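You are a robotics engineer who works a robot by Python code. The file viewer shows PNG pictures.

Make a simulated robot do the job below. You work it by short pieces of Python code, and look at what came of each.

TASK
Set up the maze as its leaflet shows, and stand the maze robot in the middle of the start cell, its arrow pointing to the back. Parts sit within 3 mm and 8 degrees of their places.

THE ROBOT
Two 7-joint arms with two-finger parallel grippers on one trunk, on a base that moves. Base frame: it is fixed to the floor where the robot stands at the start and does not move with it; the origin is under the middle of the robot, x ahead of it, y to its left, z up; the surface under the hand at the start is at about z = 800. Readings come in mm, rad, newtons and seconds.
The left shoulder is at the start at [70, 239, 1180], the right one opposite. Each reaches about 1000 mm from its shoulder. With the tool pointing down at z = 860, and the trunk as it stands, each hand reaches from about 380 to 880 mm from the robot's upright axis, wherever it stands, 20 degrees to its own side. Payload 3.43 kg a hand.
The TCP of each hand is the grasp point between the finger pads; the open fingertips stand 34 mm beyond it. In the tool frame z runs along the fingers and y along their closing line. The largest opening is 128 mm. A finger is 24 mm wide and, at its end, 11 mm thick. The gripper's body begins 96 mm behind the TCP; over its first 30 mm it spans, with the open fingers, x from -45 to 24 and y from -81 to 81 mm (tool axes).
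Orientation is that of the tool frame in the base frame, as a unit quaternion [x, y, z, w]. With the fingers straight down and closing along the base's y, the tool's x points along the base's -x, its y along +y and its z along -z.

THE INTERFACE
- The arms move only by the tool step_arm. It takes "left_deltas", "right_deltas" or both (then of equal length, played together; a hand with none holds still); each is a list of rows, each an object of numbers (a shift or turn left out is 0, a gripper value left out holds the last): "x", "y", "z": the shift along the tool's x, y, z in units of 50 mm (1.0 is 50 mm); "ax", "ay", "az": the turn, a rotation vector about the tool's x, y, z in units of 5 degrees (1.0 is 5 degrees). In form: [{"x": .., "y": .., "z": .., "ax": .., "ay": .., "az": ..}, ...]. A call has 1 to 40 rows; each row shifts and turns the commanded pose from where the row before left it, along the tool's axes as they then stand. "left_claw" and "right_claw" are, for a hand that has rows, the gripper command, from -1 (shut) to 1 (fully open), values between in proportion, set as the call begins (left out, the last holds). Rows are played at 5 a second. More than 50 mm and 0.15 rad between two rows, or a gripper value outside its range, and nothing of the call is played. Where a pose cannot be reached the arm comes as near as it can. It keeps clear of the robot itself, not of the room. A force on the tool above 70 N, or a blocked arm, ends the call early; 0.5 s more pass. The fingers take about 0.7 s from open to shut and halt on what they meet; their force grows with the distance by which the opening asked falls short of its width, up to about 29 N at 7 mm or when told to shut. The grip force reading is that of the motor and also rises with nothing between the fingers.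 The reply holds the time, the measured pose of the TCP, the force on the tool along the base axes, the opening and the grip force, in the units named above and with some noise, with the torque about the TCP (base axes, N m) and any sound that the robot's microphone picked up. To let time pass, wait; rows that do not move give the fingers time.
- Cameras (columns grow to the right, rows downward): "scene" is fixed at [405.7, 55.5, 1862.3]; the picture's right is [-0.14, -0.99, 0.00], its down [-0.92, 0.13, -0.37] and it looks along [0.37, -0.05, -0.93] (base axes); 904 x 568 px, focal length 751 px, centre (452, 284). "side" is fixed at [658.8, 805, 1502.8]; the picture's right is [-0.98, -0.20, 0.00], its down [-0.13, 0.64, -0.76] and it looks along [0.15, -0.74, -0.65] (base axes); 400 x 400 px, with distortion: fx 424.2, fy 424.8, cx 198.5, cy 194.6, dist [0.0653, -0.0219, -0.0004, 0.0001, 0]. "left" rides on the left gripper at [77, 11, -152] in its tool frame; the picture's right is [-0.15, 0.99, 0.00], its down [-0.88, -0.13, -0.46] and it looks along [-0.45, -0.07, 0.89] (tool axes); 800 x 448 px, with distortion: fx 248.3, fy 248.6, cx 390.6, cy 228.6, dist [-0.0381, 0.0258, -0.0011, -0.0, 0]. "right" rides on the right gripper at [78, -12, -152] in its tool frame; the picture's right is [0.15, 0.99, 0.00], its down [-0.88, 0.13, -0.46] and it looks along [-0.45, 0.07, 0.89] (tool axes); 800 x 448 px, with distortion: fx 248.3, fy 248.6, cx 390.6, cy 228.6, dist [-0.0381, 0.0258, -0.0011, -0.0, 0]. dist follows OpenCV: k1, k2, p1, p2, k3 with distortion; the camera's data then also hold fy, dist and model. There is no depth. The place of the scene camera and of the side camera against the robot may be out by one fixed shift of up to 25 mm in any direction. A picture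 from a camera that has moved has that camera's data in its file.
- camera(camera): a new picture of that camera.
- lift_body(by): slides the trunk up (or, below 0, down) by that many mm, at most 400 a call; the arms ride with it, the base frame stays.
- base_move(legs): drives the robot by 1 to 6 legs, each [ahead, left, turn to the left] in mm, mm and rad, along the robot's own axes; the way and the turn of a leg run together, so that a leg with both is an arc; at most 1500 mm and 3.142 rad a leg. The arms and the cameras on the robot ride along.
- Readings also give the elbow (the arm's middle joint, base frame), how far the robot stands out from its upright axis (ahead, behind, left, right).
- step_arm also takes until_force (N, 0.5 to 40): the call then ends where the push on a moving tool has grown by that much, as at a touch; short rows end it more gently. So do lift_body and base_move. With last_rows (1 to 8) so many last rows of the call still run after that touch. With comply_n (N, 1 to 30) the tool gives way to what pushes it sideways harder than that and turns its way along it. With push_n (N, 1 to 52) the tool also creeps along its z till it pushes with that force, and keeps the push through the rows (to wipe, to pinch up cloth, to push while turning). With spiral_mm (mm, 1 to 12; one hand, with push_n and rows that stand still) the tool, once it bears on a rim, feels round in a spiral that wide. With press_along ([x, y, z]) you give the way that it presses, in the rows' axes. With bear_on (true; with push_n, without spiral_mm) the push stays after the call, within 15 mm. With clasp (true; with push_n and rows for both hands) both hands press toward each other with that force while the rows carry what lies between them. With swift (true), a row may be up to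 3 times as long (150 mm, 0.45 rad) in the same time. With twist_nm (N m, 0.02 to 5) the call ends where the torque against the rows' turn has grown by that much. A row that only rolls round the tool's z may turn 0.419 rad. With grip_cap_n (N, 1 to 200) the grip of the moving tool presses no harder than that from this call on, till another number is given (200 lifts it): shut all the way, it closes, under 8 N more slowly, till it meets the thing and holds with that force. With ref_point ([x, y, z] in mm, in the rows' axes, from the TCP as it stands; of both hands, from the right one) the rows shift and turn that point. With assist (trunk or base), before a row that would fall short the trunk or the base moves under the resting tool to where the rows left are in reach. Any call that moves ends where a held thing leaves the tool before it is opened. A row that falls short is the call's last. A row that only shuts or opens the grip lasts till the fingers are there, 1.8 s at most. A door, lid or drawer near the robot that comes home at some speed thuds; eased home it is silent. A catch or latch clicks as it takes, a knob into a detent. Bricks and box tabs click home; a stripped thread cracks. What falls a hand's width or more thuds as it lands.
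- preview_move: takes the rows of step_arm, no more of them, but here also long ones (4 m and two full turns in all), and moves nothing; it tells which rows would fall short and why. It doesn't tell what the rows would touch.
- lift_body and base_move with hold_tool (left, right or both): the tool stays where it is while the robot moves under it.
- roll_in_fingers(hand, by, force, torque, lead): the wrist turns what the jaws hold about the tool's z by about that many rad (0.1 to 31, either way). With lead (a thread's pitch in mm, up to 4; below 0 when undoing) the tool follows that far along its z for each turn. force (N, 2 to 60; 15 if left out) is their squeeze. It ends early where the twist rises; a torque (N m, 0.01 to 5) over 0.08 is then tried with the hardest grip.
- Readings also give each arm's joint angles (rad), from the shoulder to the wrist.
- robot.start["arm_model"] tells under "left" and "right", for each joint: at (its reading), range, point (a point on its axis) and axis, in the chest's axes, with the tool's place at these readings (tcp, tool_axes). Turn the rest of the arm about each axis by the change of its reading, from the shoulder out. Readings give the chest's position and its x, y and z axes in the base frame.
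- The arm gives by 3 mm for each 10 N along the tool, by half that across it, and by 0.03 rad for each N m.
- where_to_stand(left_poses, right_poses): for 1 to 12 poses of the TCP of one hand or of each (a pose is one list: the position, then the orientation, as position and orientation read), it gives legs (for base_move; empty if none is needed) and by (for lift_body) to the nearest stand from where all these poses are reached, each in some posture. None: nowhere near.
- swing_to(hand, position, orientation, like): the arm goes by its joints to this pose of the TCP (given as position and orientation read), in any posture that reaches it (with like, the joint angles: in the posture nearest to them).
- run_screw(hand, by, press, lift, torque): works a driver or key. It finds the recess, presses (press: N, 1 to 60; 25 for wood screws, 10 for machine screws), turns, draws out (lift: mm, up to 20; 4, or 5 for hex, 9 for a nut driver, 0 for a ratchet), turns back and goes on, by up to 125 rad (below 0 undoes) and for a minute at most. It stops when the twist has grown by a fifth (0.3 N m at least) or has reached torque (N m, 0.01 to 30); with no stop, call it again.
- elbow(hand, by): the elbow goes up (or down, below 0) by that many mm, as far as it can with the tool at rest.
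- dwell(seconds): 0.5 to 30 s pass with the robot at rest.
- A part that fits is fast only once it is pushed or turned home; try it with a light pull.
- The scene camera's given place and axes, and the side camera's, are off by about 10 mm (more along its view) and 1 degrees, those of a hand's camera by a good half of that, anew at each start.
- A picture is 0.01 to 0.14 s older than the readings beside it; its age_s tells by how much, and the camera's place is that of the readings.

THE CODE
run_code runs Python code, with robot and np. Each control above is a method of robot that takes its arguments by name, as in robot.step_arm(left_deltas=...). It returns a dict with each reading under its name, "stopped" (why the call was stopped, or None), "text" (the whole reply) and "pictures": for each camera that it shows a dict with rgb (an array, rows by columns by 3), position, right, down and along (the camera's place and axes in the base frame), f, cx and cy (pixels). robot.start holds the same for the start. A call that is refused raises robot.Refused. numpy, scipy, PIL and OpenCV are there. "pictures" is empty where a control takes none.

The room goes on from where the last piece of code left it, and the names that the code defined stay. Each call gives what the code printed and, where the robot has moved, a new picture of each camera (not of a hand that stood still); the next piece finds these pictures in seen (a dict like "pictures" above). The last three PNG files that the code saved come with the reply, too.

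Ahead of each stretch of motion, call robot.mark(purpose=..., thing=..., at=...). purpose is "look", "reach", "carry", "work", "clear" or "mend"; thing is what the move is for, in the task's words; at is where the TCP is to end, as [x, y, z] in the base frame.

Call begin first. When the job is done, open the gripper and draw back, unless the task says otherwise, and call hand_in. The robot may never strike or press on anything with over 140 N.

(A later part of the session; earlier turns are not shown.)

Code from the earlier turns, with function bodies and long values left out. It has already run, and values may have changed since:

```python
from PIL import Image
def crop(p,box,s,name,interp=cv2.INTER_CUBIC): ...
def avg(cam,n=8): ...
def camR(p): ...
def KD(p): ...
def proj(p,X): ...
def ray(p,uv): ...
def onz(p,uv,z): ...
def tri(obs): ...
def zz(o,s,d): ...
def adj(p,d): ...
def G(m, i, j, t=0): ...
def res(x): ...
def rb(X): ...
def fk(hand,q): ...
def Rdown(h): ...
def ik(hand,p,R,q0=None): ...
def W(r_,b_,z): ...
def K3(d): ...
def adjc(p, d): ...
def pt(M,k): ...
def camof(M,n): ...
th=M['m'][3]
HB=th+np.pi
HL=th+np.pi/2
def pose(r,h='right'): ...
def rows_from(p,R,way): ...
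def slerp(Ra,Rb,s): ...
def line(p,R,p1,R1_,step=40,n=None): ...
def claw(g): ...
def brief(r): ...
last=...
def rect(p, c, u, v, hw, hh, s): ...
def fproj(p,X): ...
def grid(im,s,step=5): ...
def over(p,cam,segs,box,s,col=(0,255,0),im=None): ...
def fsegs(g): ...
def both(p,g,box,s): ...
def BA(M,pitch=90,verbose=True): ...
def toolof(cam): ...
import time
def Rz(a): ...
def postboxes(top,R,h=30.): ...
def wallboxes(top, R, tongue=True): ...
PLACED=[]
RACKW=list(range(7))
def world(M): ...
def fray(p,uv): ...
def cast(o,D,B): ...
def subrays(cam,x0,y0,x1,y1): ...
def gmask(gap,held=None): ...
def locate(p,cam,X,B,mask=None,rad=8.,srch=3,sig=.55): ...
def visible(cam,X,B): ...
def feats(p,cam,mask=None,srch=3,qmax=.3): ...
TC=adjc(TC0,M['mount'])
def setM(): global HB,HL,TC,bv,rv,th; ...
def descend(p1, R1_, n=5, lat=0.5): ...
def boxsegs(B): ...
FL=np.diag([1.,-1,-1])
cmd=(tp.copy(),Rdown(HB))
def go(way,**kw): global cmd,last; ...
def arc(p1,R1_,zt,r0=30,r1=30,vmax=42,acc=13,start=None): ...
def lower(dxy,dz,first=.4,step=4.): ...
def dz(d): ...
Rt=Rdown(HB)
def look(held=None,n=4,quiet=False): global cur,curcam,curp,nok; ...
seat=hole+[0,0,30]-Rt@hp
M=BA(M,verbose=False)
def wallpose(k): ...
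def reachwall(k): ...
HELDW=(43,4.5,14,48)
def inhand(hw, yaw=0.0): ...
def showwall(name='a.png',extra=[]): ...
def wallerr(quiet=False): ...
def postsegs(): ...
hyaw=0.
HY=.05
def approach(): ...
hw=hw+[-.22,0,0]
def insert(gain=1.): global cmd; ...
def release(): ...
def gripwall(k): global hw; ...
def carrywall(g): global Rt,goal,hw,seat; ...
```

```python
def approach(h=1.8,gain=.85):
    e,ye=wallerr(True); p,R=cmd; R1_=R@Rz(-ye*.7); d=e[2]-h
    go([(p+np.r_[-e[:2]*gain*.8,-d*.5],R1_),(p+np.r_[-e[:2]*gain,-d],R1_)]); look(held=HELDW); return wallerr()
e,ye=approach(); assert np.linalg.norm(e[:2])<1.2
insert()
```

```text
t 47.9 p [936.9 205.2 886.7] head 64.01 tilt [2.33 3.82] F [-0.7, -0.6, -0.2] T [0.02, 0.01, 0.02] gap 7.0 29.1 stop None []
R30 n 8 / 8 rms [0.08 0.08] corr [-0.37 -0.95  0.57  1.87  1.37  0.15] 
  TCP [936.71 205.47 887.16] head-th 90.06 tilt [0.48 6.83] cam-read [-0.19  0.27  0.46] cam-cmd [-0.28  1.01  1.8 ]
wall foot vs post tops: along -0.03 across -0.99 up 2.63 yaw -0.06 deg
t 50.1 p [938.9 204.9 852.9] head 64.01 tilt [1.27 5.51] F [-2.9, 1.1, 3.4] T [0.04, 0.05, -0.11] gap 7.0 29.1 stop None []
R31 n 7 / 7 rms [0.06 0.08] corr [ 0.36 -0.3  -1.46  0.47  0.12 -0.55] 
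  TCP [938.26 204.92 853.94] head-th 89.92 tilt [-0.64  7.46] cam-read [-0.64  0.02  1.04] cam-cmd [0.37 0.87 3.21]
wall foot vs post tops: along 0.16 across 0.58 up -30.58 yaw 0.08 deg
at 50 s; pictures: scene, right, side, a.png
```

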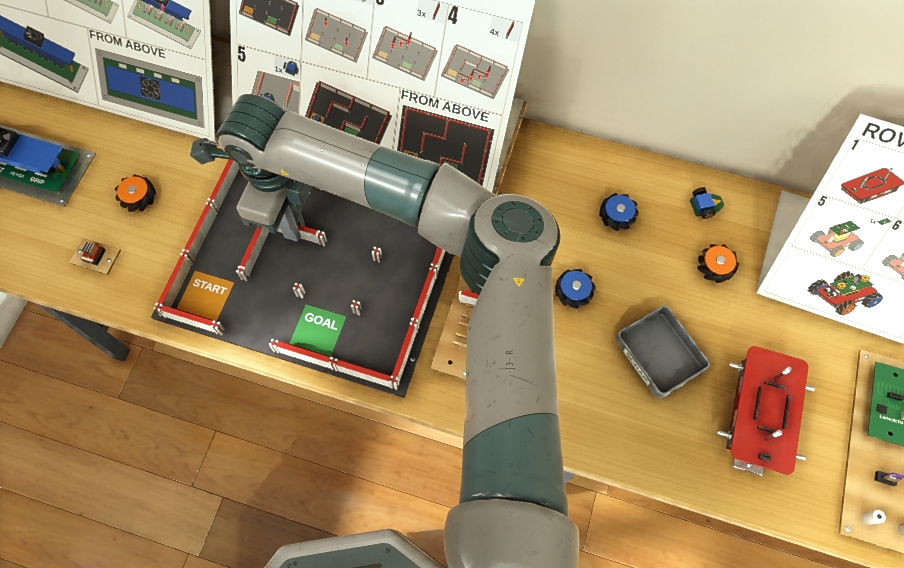

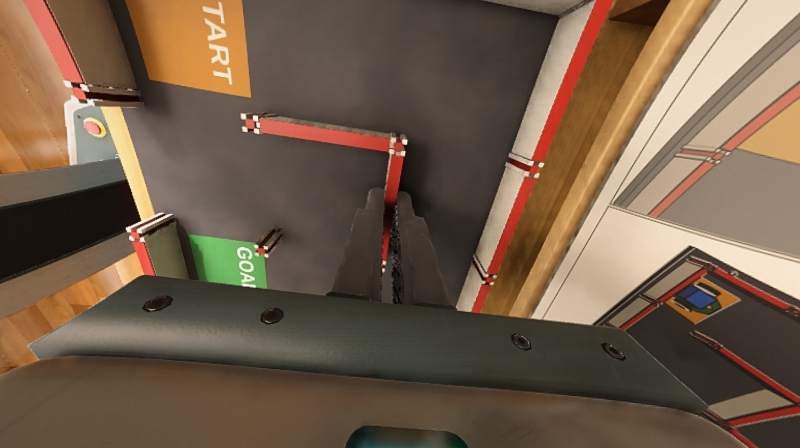

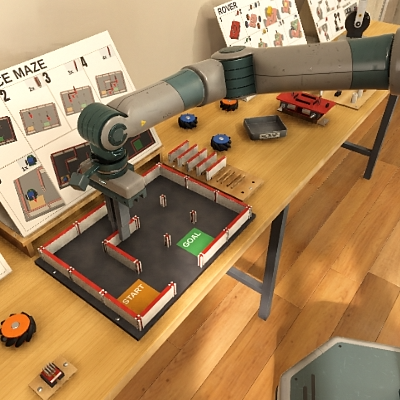

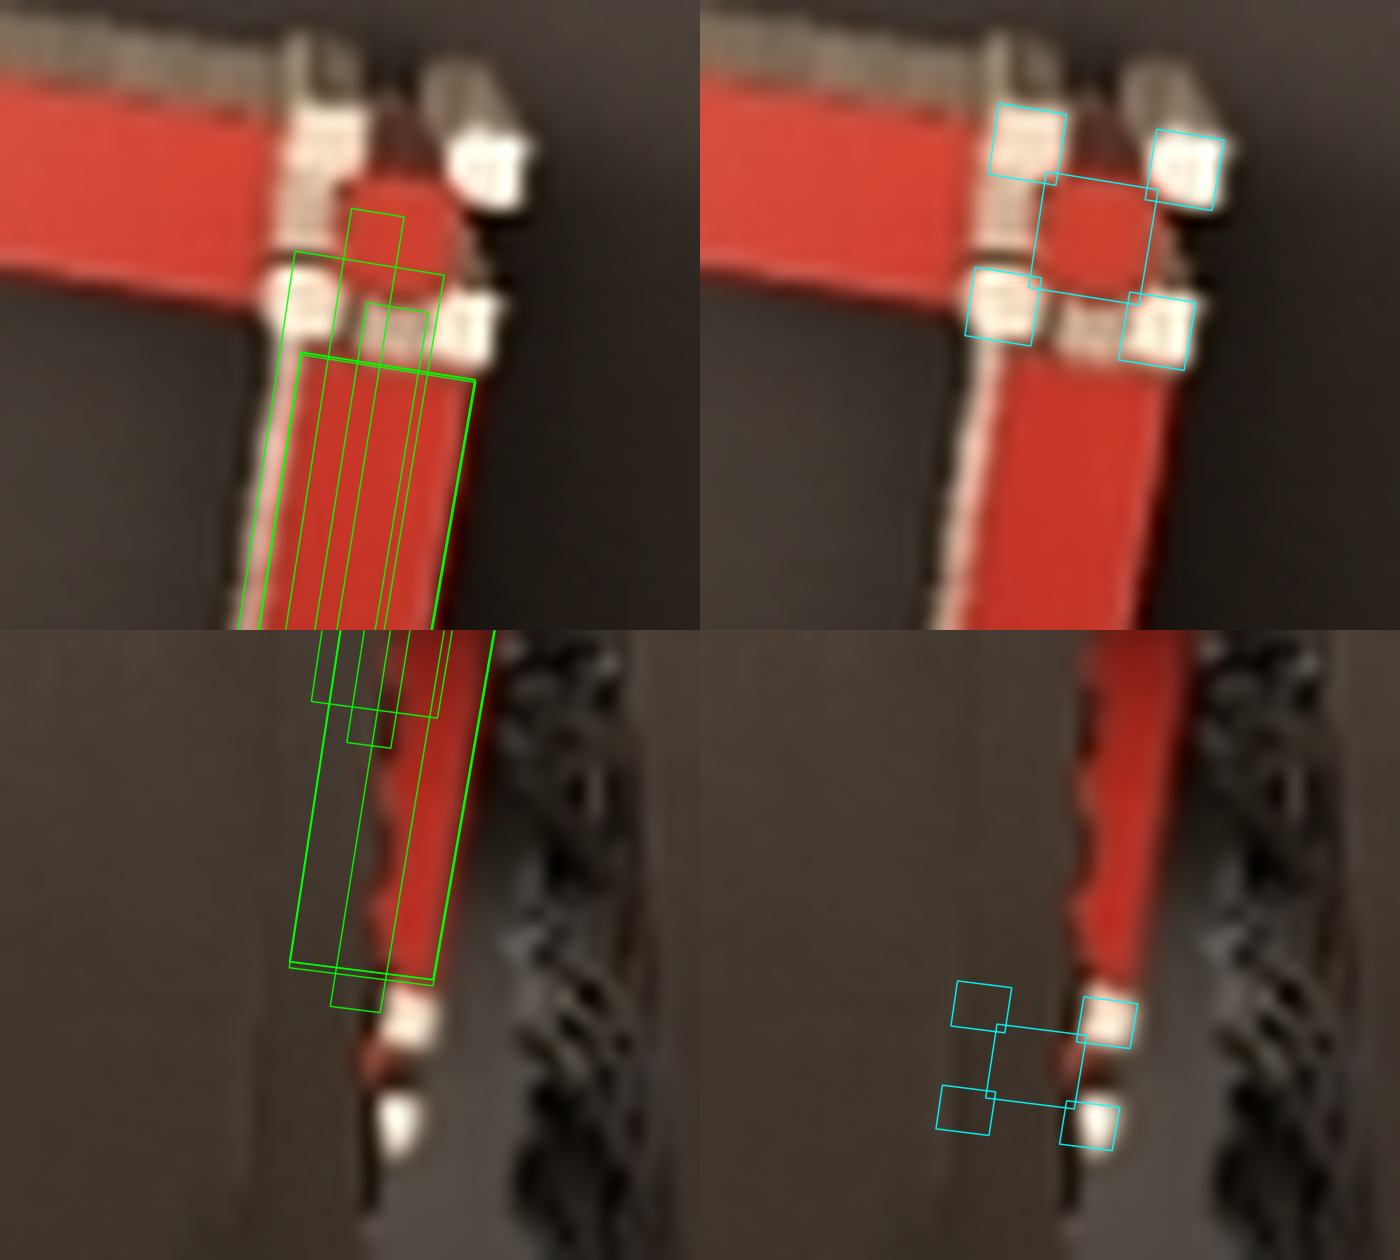

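```python
release(); reachwall(2); gripwall(2); carrywall((2,2.5))
```

```text
t 51.2 p [939.1 204.8 852.9] head 63.91 tilt [2.34 3.82] F [-0.1, -0.5, 0.8] T [-0.02, -0.06, 0.01] gap 19.8 0.1 stop None []
t 54.4 p [778.3 -66.4 854. ] head 63.91 tilt [2.34 3.82] F [0.9, 0.0, -1.3] T [-0.02, -0.01, -0.04] gap 19.8 0.0 stop None []
R33 n 10 / 10 rms [0.17 0.1 ] corr [-0.03  0.73 -1.86  0.44  0.13 -0.06] 
  TCP [778.23 -66.12 853.14] head-th 89.94 tilt [-1.65  6.59] cam-read [-0.07  0.28 -0.86] cam-cmd [ 1.08  0.11 -1.34]
wall in tool [-0.65 -0.86 15.16]
t 54.9 p [778.  -66.6 854.2] head 63.91 tilt [1.28 5.51] F [-1.0, 0.7, -0.2] T [-0.01, 0.01, 0.0] gap 6.8 28.7 stop None []
R34 n 9 / 9 rms [0.25 0.13] corr [-0.28  0.68 -1.72  1.42  1.03  0.38] 
  TCP [777.9  -66.25 853.1 ] head-th 89.95 tilt [-1.63  6.65] cam-read [-0.1   0.35 -1.1 ] cam-cmd [ 0.76 -0.03 -1.38]
wall in tool [-0.65 -0.86 15.16] [-0.39 -0.63 15.12]
t 58.7 p [957.4 145.1 889. ] head 154.12 tilt [2.84 3.45] F [0.3, -0.3, -0.3] T [-0.02, -0.01, -0.01] gap 6.8 28.7 stop None []
R35 n 8 / 12 rms [0.12 0.2 ] corr [-1.48  0.65 -0.44 -1.66  3.14  1.71] 
  TCP [957.66 146.16 888.29] head-th 180.15 tilt [3.78 6.31] cam-read [ 0.26  1.06 -0.71] cam-cmd [-0.49  0.24  0.01]
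ends [(array([-0.11, -0.11,  0.  ]), np.float64(0.15)), (array([-0.48, -0.48,  0.  ]), np.float64(0.14))]
wall foot vs post tops: along 0.16 across 0.33 up 5.01 yaw -0.15 deg
at 59 s; pictures: scene, right, side, c.png, a.png
```

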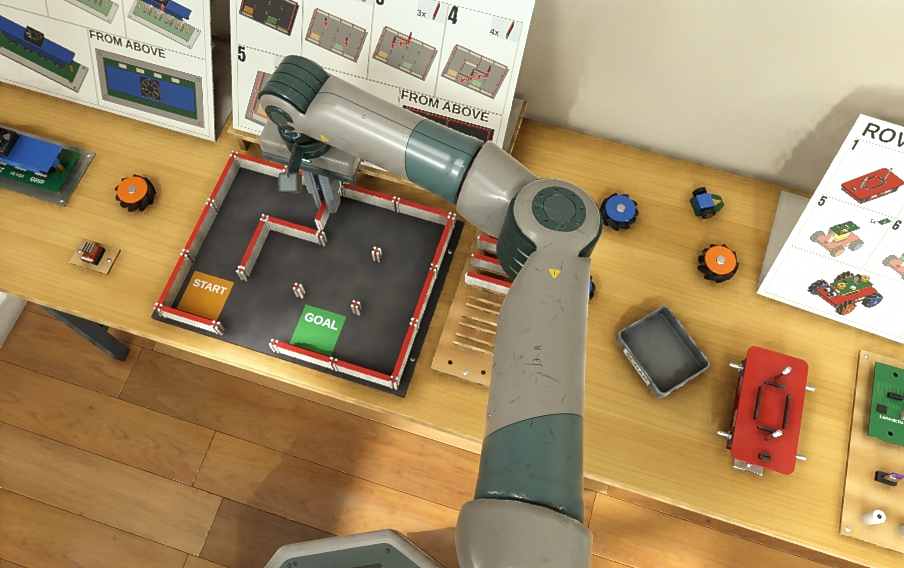

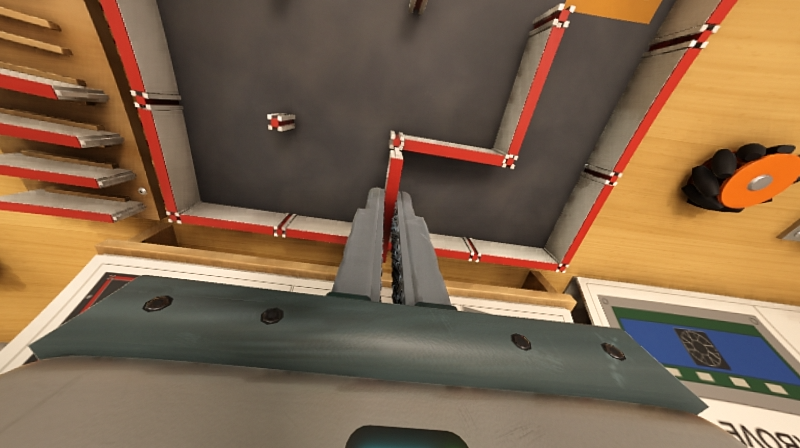

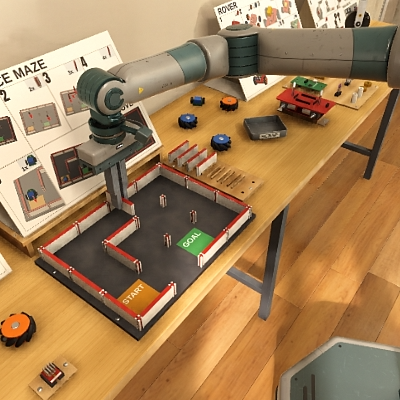

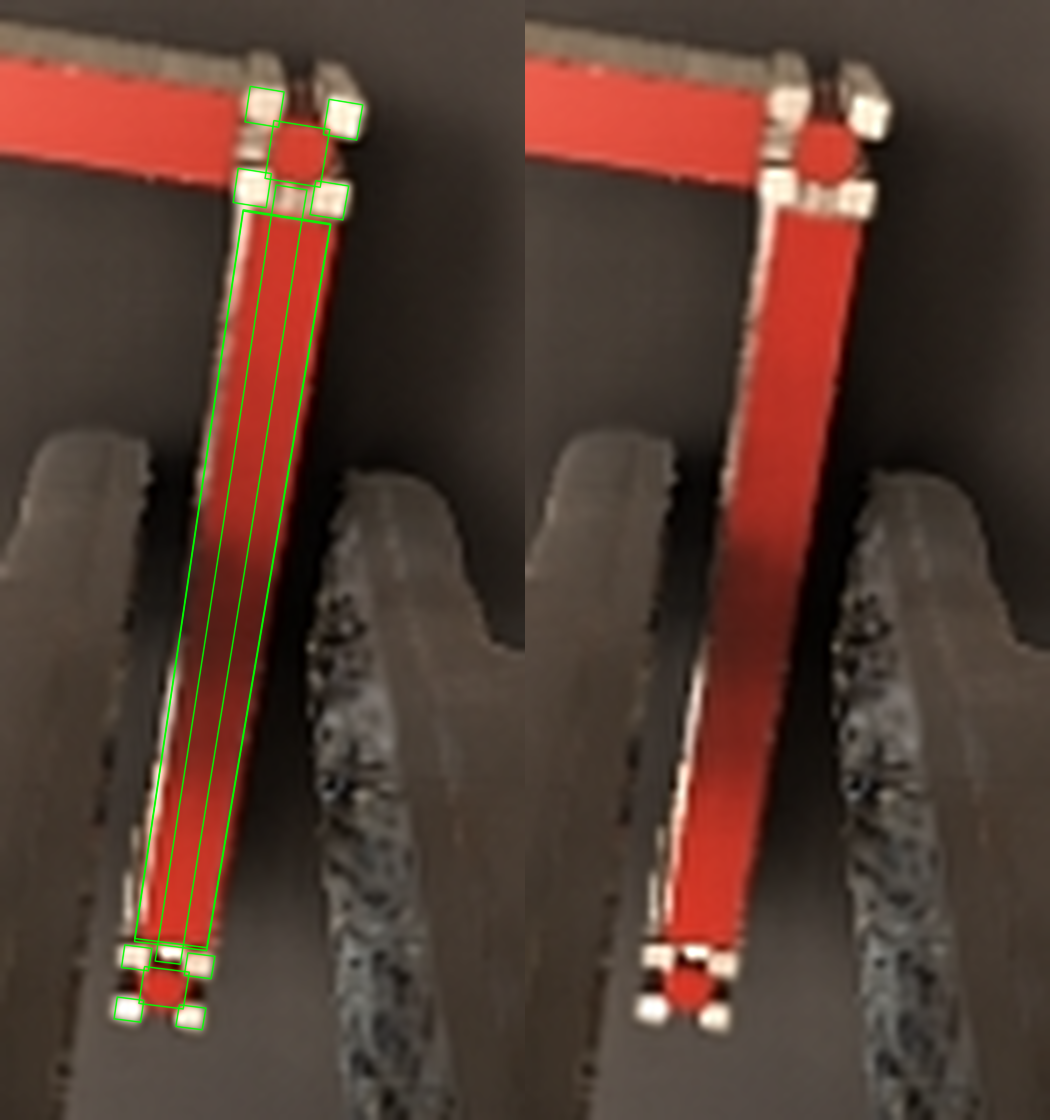

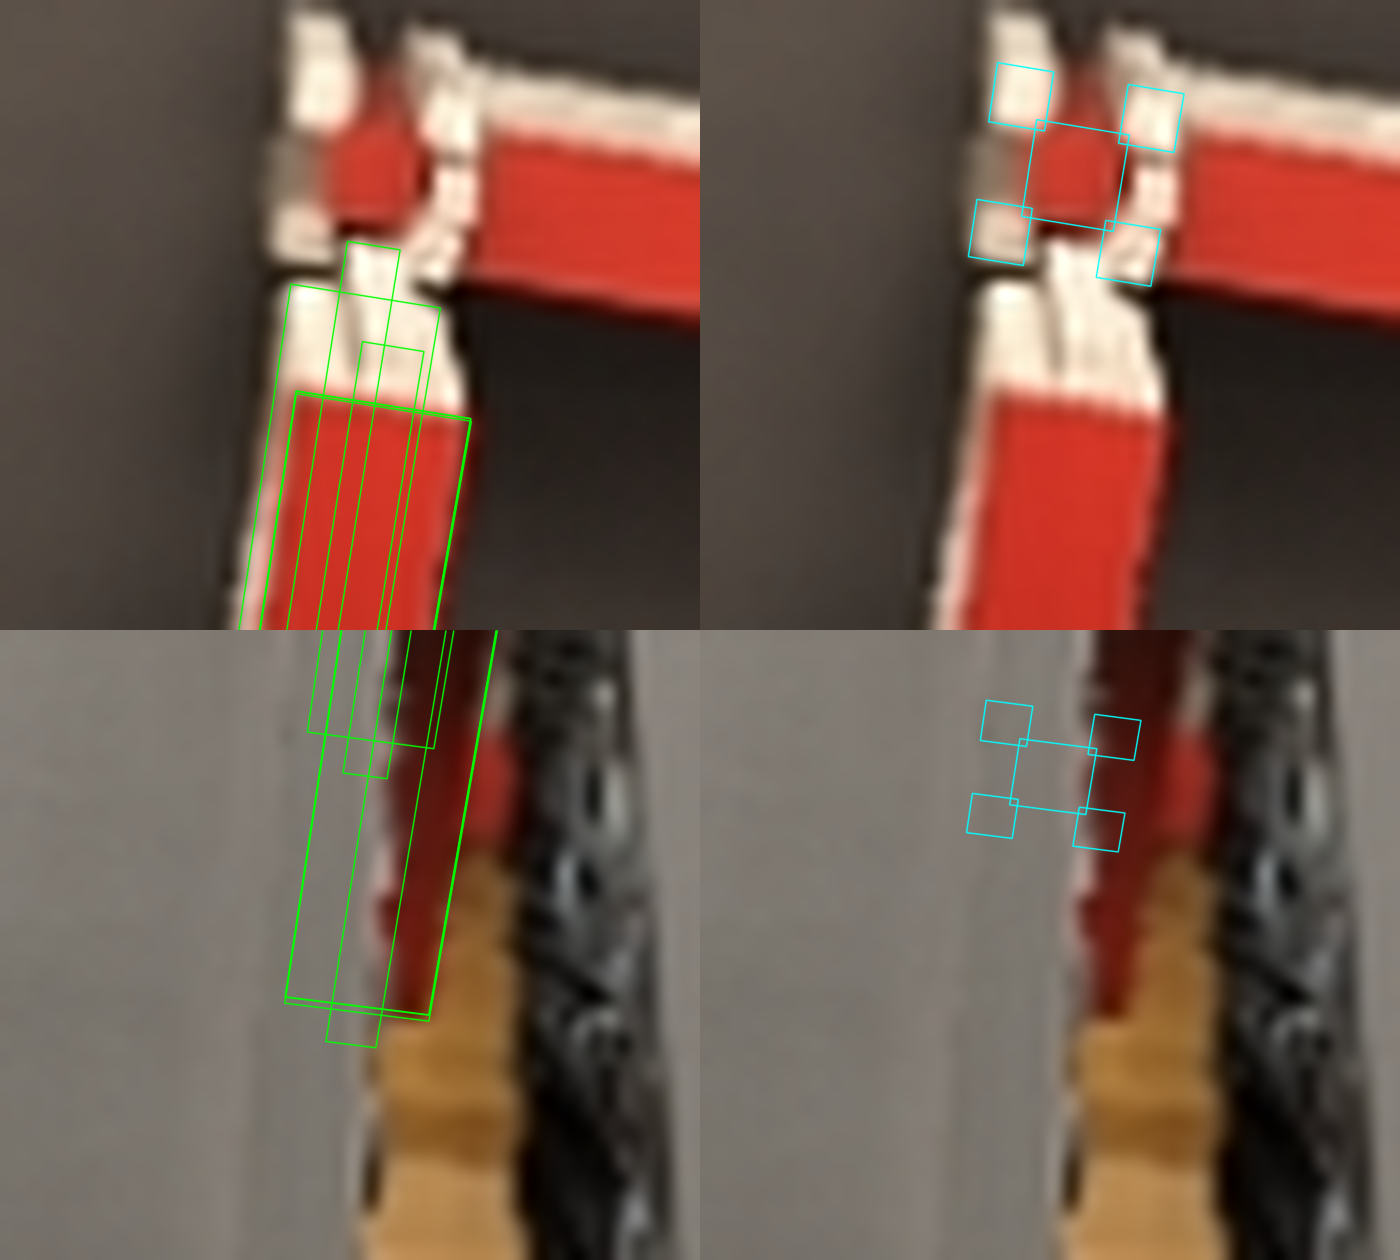

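```python
e,ye=approach(); assert np.linalg.norm(e[:2])<1.2
insert(.85)
```

```text
t 59.4 p [957.  146.9 886.7] head 154.35 tilt [0.89 3.9 ] F [0.5, 0.4, 0.0] T [0.03, 0.01, 0.02] gap 6.8 28.8 stop None []
R36 n 12 / 12 rms [0.15 0.18] corr [-0.14  0.38 -0.79 -0.98  0.45 -0.73] 
  TCP [957.6  146.66 886.97] head-th 180.34 tilt [0.06 0.01] cam-read [ 0.6  -0.24  0.27] cam-cmd [-0.55  1.05  1.9 ]
wall foot vs post tops: along 0.46 across 0.43 up 3.69 yaw -0.34 deg
t 61.5 p [958.2 146.1 853.3] head 153.76 tilt [-2.99  4.8 ] F [0.0, 0.1, 2.8] T [0.05, 0.17, 0.03] gap 6.8 28.8 stop None []
R37 n 8 / 8 rms [0.2  0.17] corr [ 0.55 -0.91  0.25 -1.22 -0.84 -0.06] 
  TCP [958.12 146.29 852.98] head-th 179.86 tilt [-2.13  1.12] cam-read [-0.08  0.19 -0.32] cam-cmd [-0.22  1.19  3.61]
wall foot vs post tops: along -0.06 across 0.32 up -30.30 yaw 0.14 deg
at 61 s; pictures: scene, right, side, a.png
```

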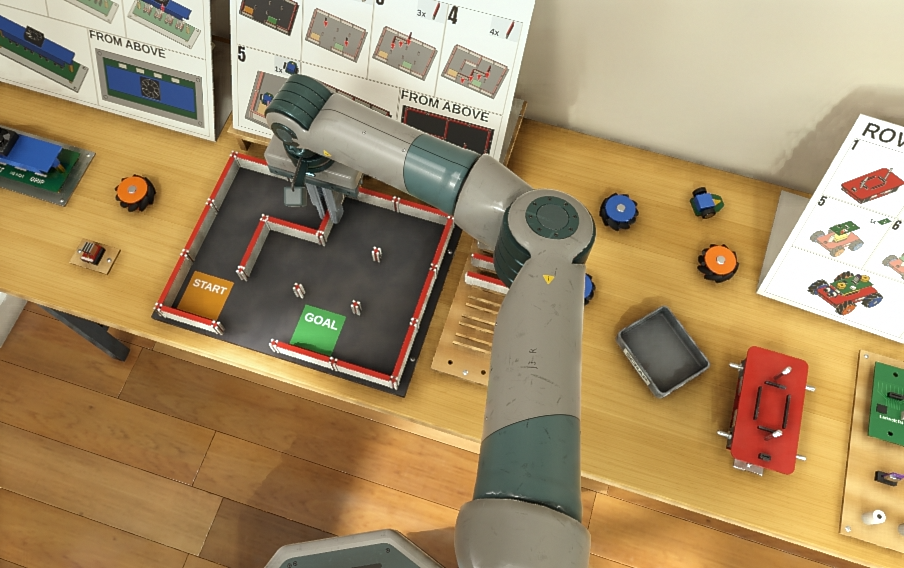

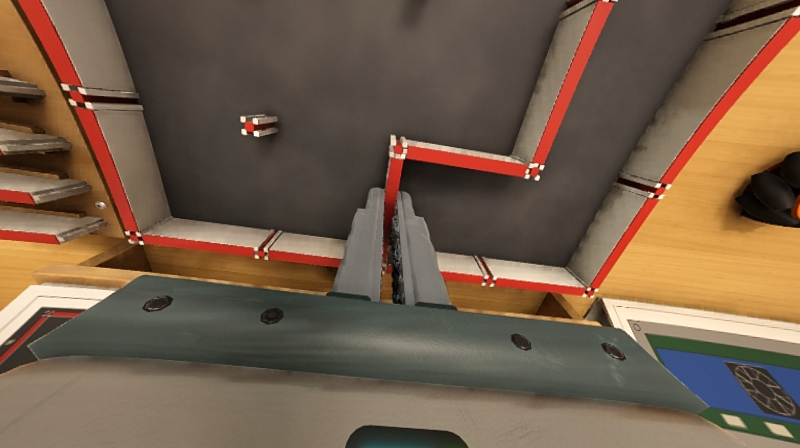

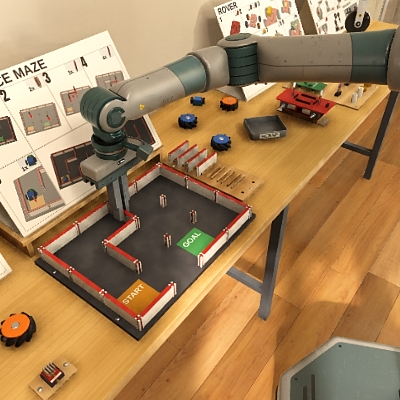

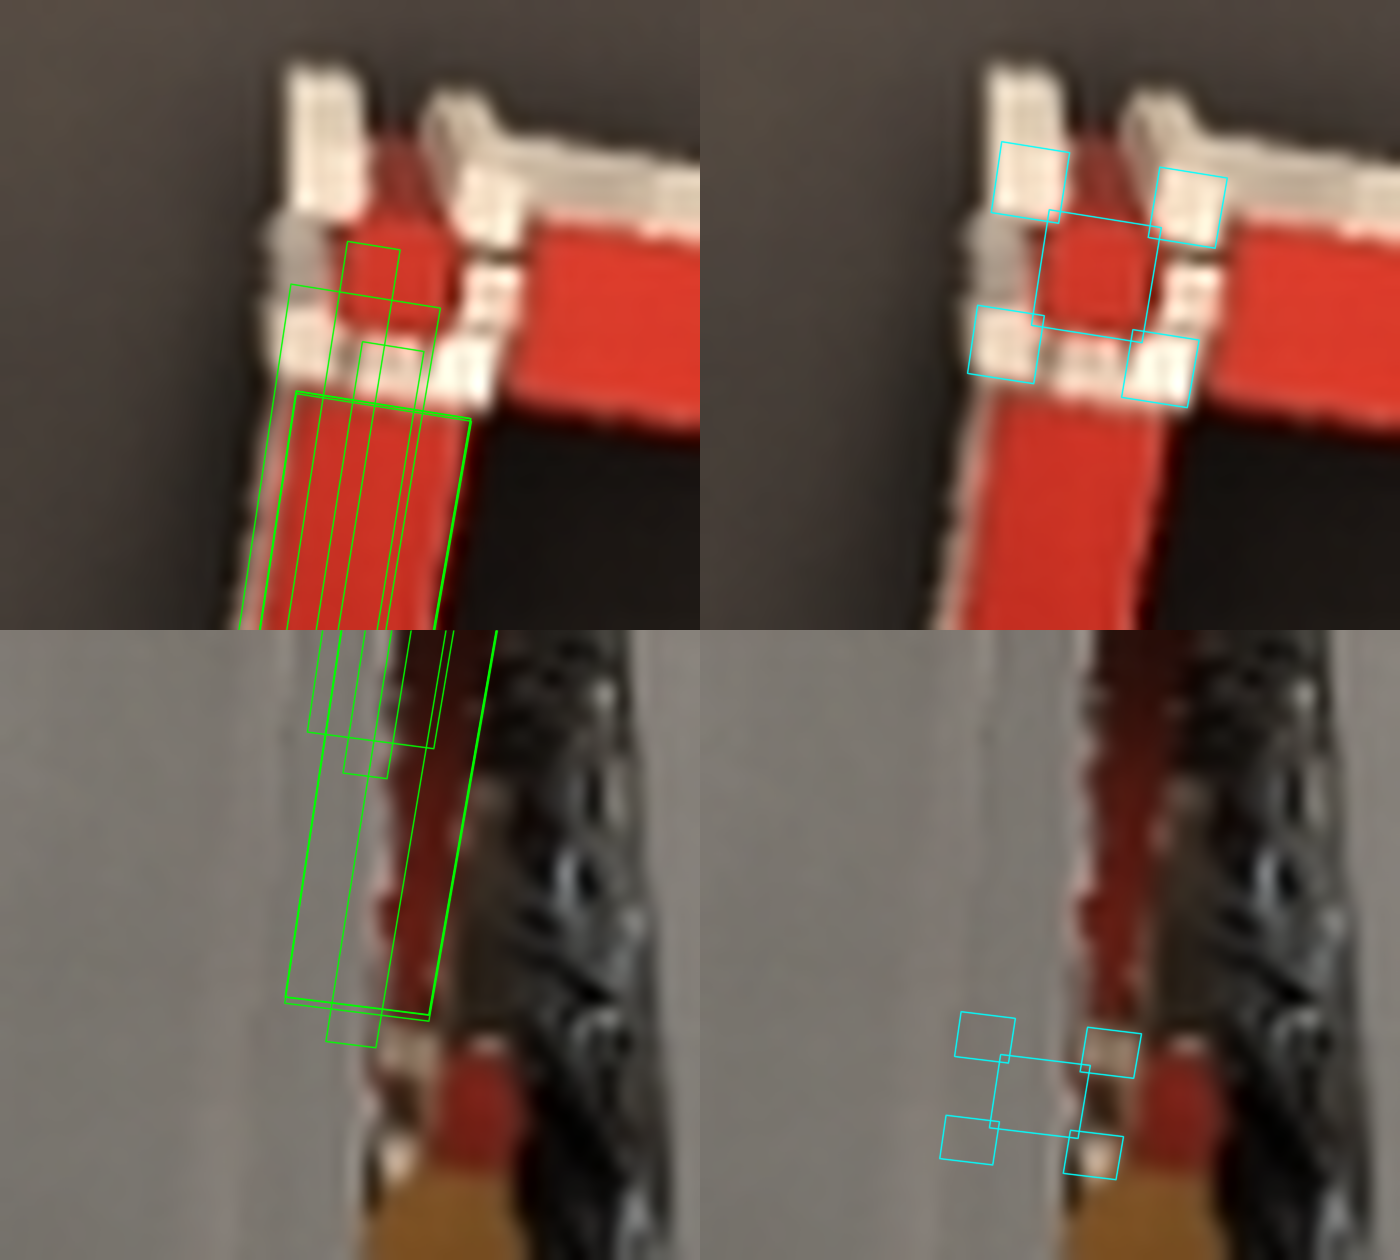

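```python
release()
t0=time.time(); M=BA(M,verbose=False); setM(); print(time.time()-t0,M['m'],np.degrees(th),M['w'].reshape(7,3)[3:]*[1,1,57.3],M['wl'],TC['position'],M['mount']*np.r_[1,1,1,1e3,1e3,1e3])
reachwall(3); gripwall(3); carrywall((1.5,0))
```

```text
t 62.1 p [959.  145.4 849.7] head 153.76 tilt [6.75 2.53] F [0.4, -0.5, 0.7] T [0.0, -0.01, 0.01] gap 20.3 0.1 stop None []
13.773423433303833 [835.29 406.13 808.33  -0.46  90.    29.91] -26.075522345596724 [[ 804.59  -79.9   -26.03]
 [ 832.42  -93.54  -26.16]
 [ 860.18 -107.17  -26.25]
 [ 887.98 -120.76  -26.16]] [ 40.65 837.89] [  68.29  -10.18 -144.78] [ 0.7   5.27 10.81  7.65  9.39 -3.77]
t 66.0 p [804.7 -80.5 852.9] head 64.17 tilt [2.96 6.58] F [-0.5, 1.3, 0.0] T [0.01, 0.03, -0.02] gap 20.3 0.0 stop None []
R39 n 7 / 7 rms [0.14 0.12] corr [ 0.96 -1.17 -0.44  1.91 -1.72 -2.74] 
  TCP [804.86 -81.46 853.29] head-th 90.30 tilt [-0.72  7.04] cam-read [ 0.16 -0.96  0.39] cam-cmd [ 0.27 -1.56 -1.1 ]
wall in tool [ 1.2  -0.86 15.42]
t 66.5 p [804.6 -80.  853.3] head 64.17 tilt [2.33 3.82] F [-0.7, -0.8, 1.4] T [-0.01, 0.02, -0.02] gap 6.9 29.6 stop None []
R40 n 6 / 6 rms [0.07 0.05] corr [ 0.4   0.15 -0.22 -0.13  0.48 -0.12] 
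  TCP [804.68 -80.88 853.73] head-th 90.25 tilt [-2.05  3.74] cam-read [ 0.08 -0.88  0.43] cam-cmd [ 0.09 -0.98 -0.66]
wall in tool [ 1.2  -0.86 15.42] [ 0.8  -0.45 15.84]
t 69.8 p [774.4 283.  890.2] head 64.17 tilt [3.59 9.34] F [-0.8, 0.0, 0.2] T [-0.02, -0.02, 0.01] gap 6.9 28.9 stop None []
R41 n 10 / 10 rms [0.07 0.05] corr [-0.03  0.76 -1.02  0.17 -0.46 -0.35] 
  TCP [774.02 283.24 891.04] head-th 90.17 tilt [-1.27  7.28] cam-read [-0.38  0.24  0.84] cam-cmd [-1.45 -0.76  2.17]
ends [(array([ 0.31, -0.26,  0.  ]), np.float64(0.05)), (array([-0.05, -0.43,  0.  ]), np.float64(0.19))]
wall foot vs post tops: along -0.98 across -1.17 up 7.18 yaw -0.17 deg
at 70 s; pictures: scene, right, side, c.png, a.png
```

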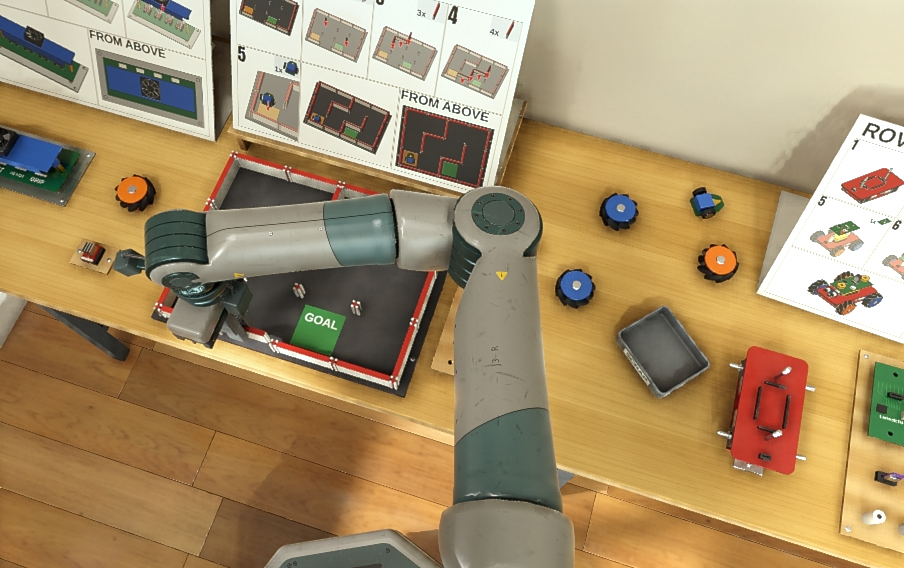

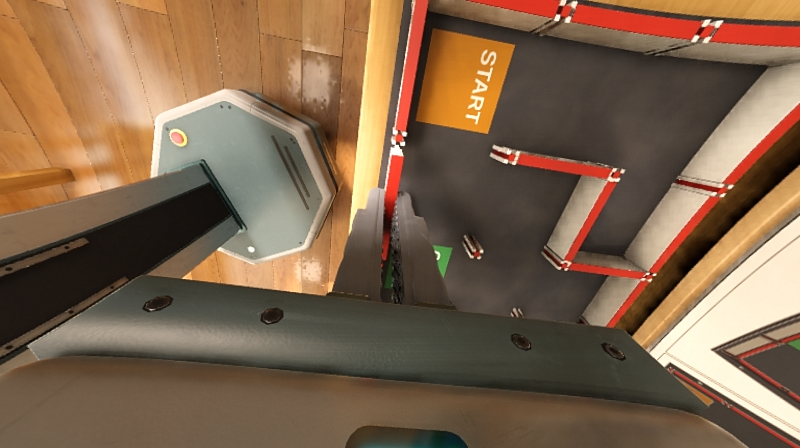

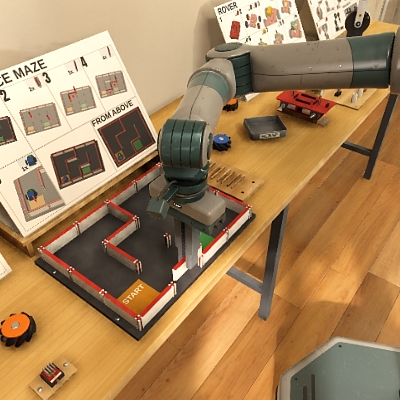

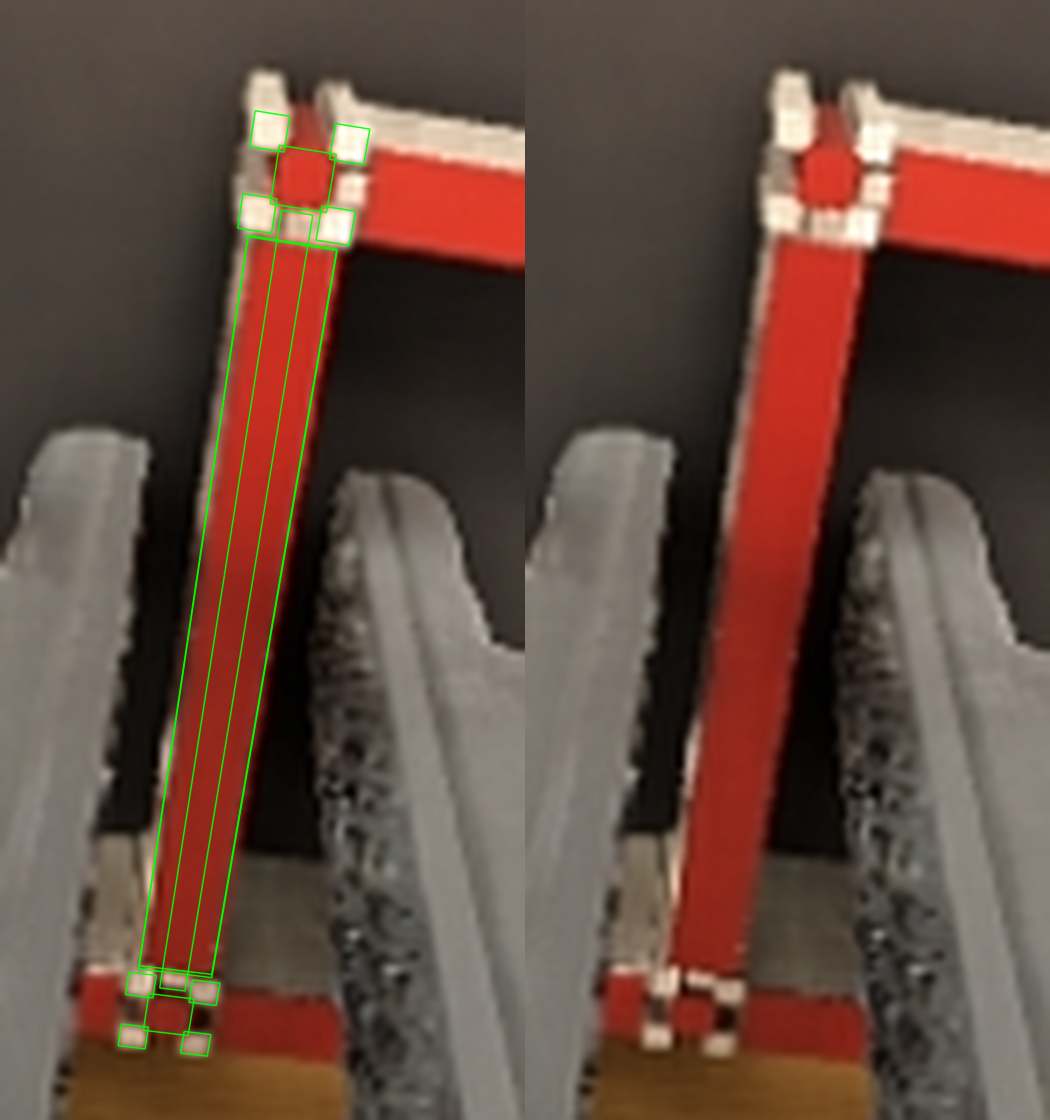

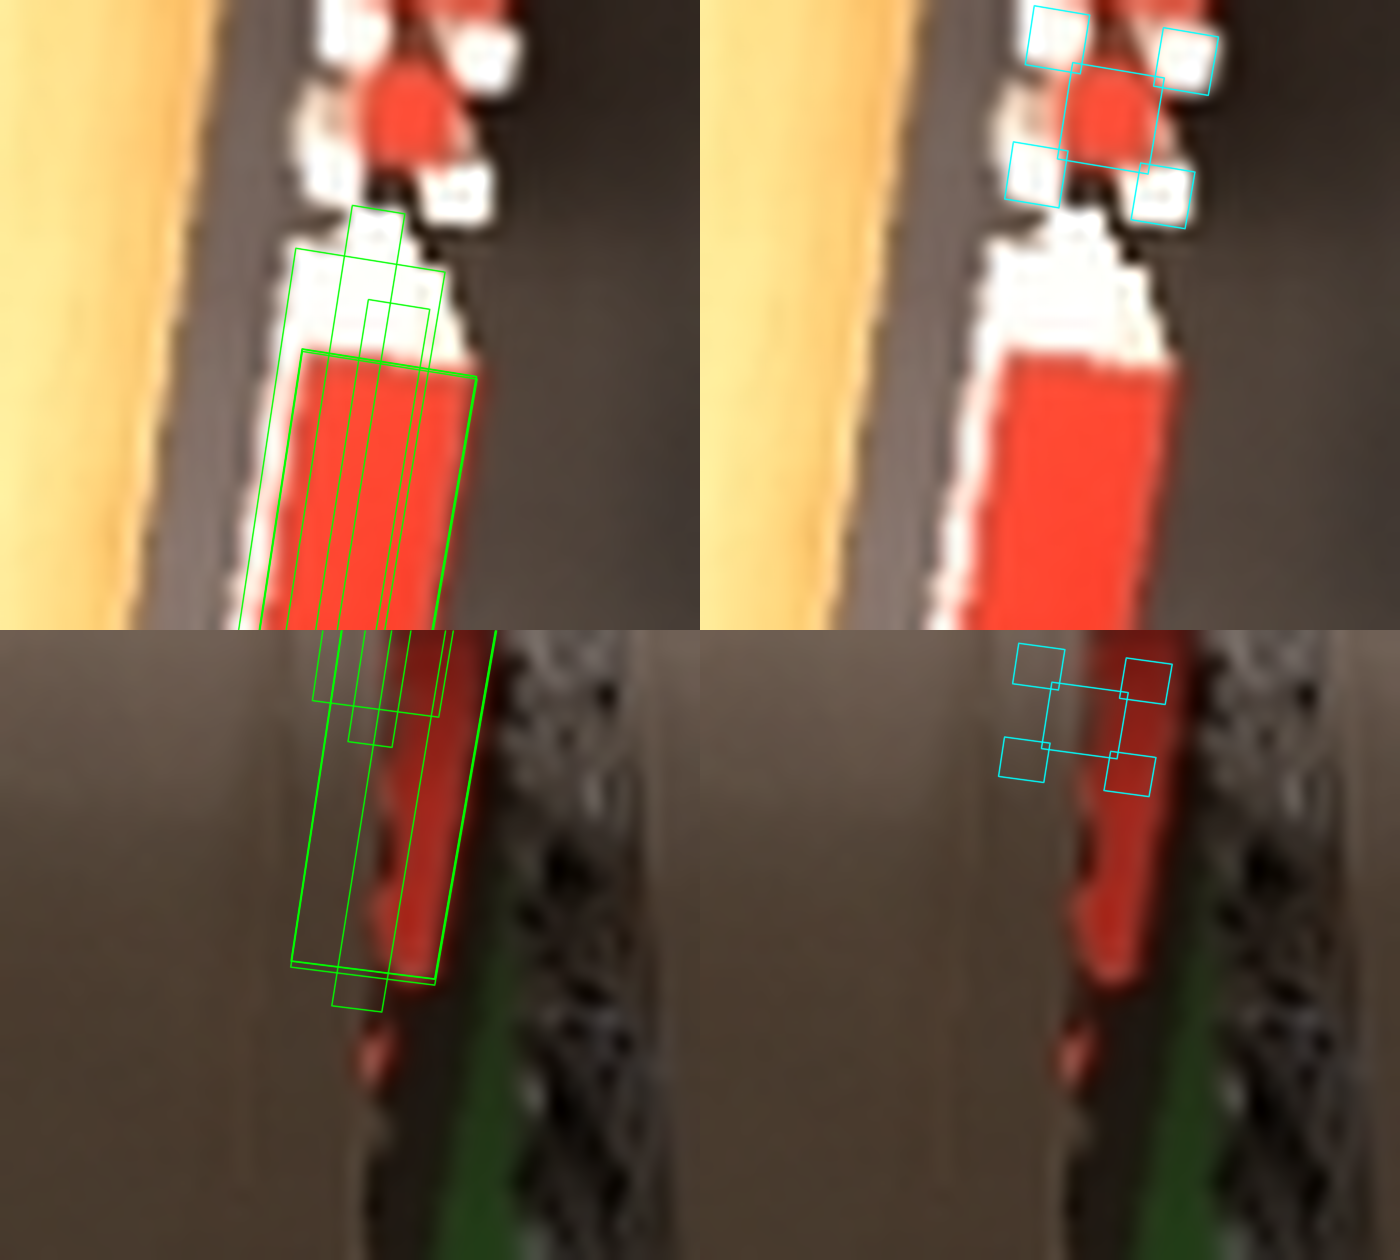

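```python
e,ye=approach(gain=.6); assert np.linalg.norm(e[:2])<1.2
insert(.85)
```

```text
t 70.5 p [777.  284.1 885.5] head 64.17 tilt [1.9  8.27] F [0.5, -0.4, 0.0] T [0.01, 0.0, -0.03] gap 6.9 29.3 stop None []
R42 n 9 / 9 rms [0.04 0.05] corr [-0.41 -0.6  -0.13 -0.84 -0.16 -0.33] 
  TCP [775.6 283.1 885.7] head-th 90.24 tilt [-1.96  7.9 ] cam-read [-1.4 -1.   0.2] cam-cmd [-0.75 -1.12  2.21]
wall foot vs post tops: along -0.40 across 0.27 up 1.84 yaw -0.24 deg
t 73.2 p [776.3 285.7 854.3] head 63.76 tilt [1.28 5.51] F [-0.9, 0.0, -0.3] T [-0.06, 0.01, 0.0] gap 6.9 29.0 stop stopped in row 9 (right hand): the force on the tool changed by as much as was asked; the commanded pose now lies on the row's line, as far along as the tool got ["stopped in row 9 (right hand): the force on the tool changed by as much as was asked; the commanded pose now lies on the row's line, as far along as the tool got"]
R43 n 7 / 7 rms [0.05 0.03] corr [-0.36 -0.63  0.13 -1.2  -0.49 -1.3 ] 
  TCP [775.4  284.26 853.96] head-th 89.74 tilt [-3.71  5.59] cam-read [-0.9  -1.44 -0.34] cam-cmd [-0.9  -0.37  4.32]
wall foot vs post tops: along 0.42 across -0.43 up -29.90 yaw 0.26 deg
at 73 s; pictures: scene, right, side, a.png
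```

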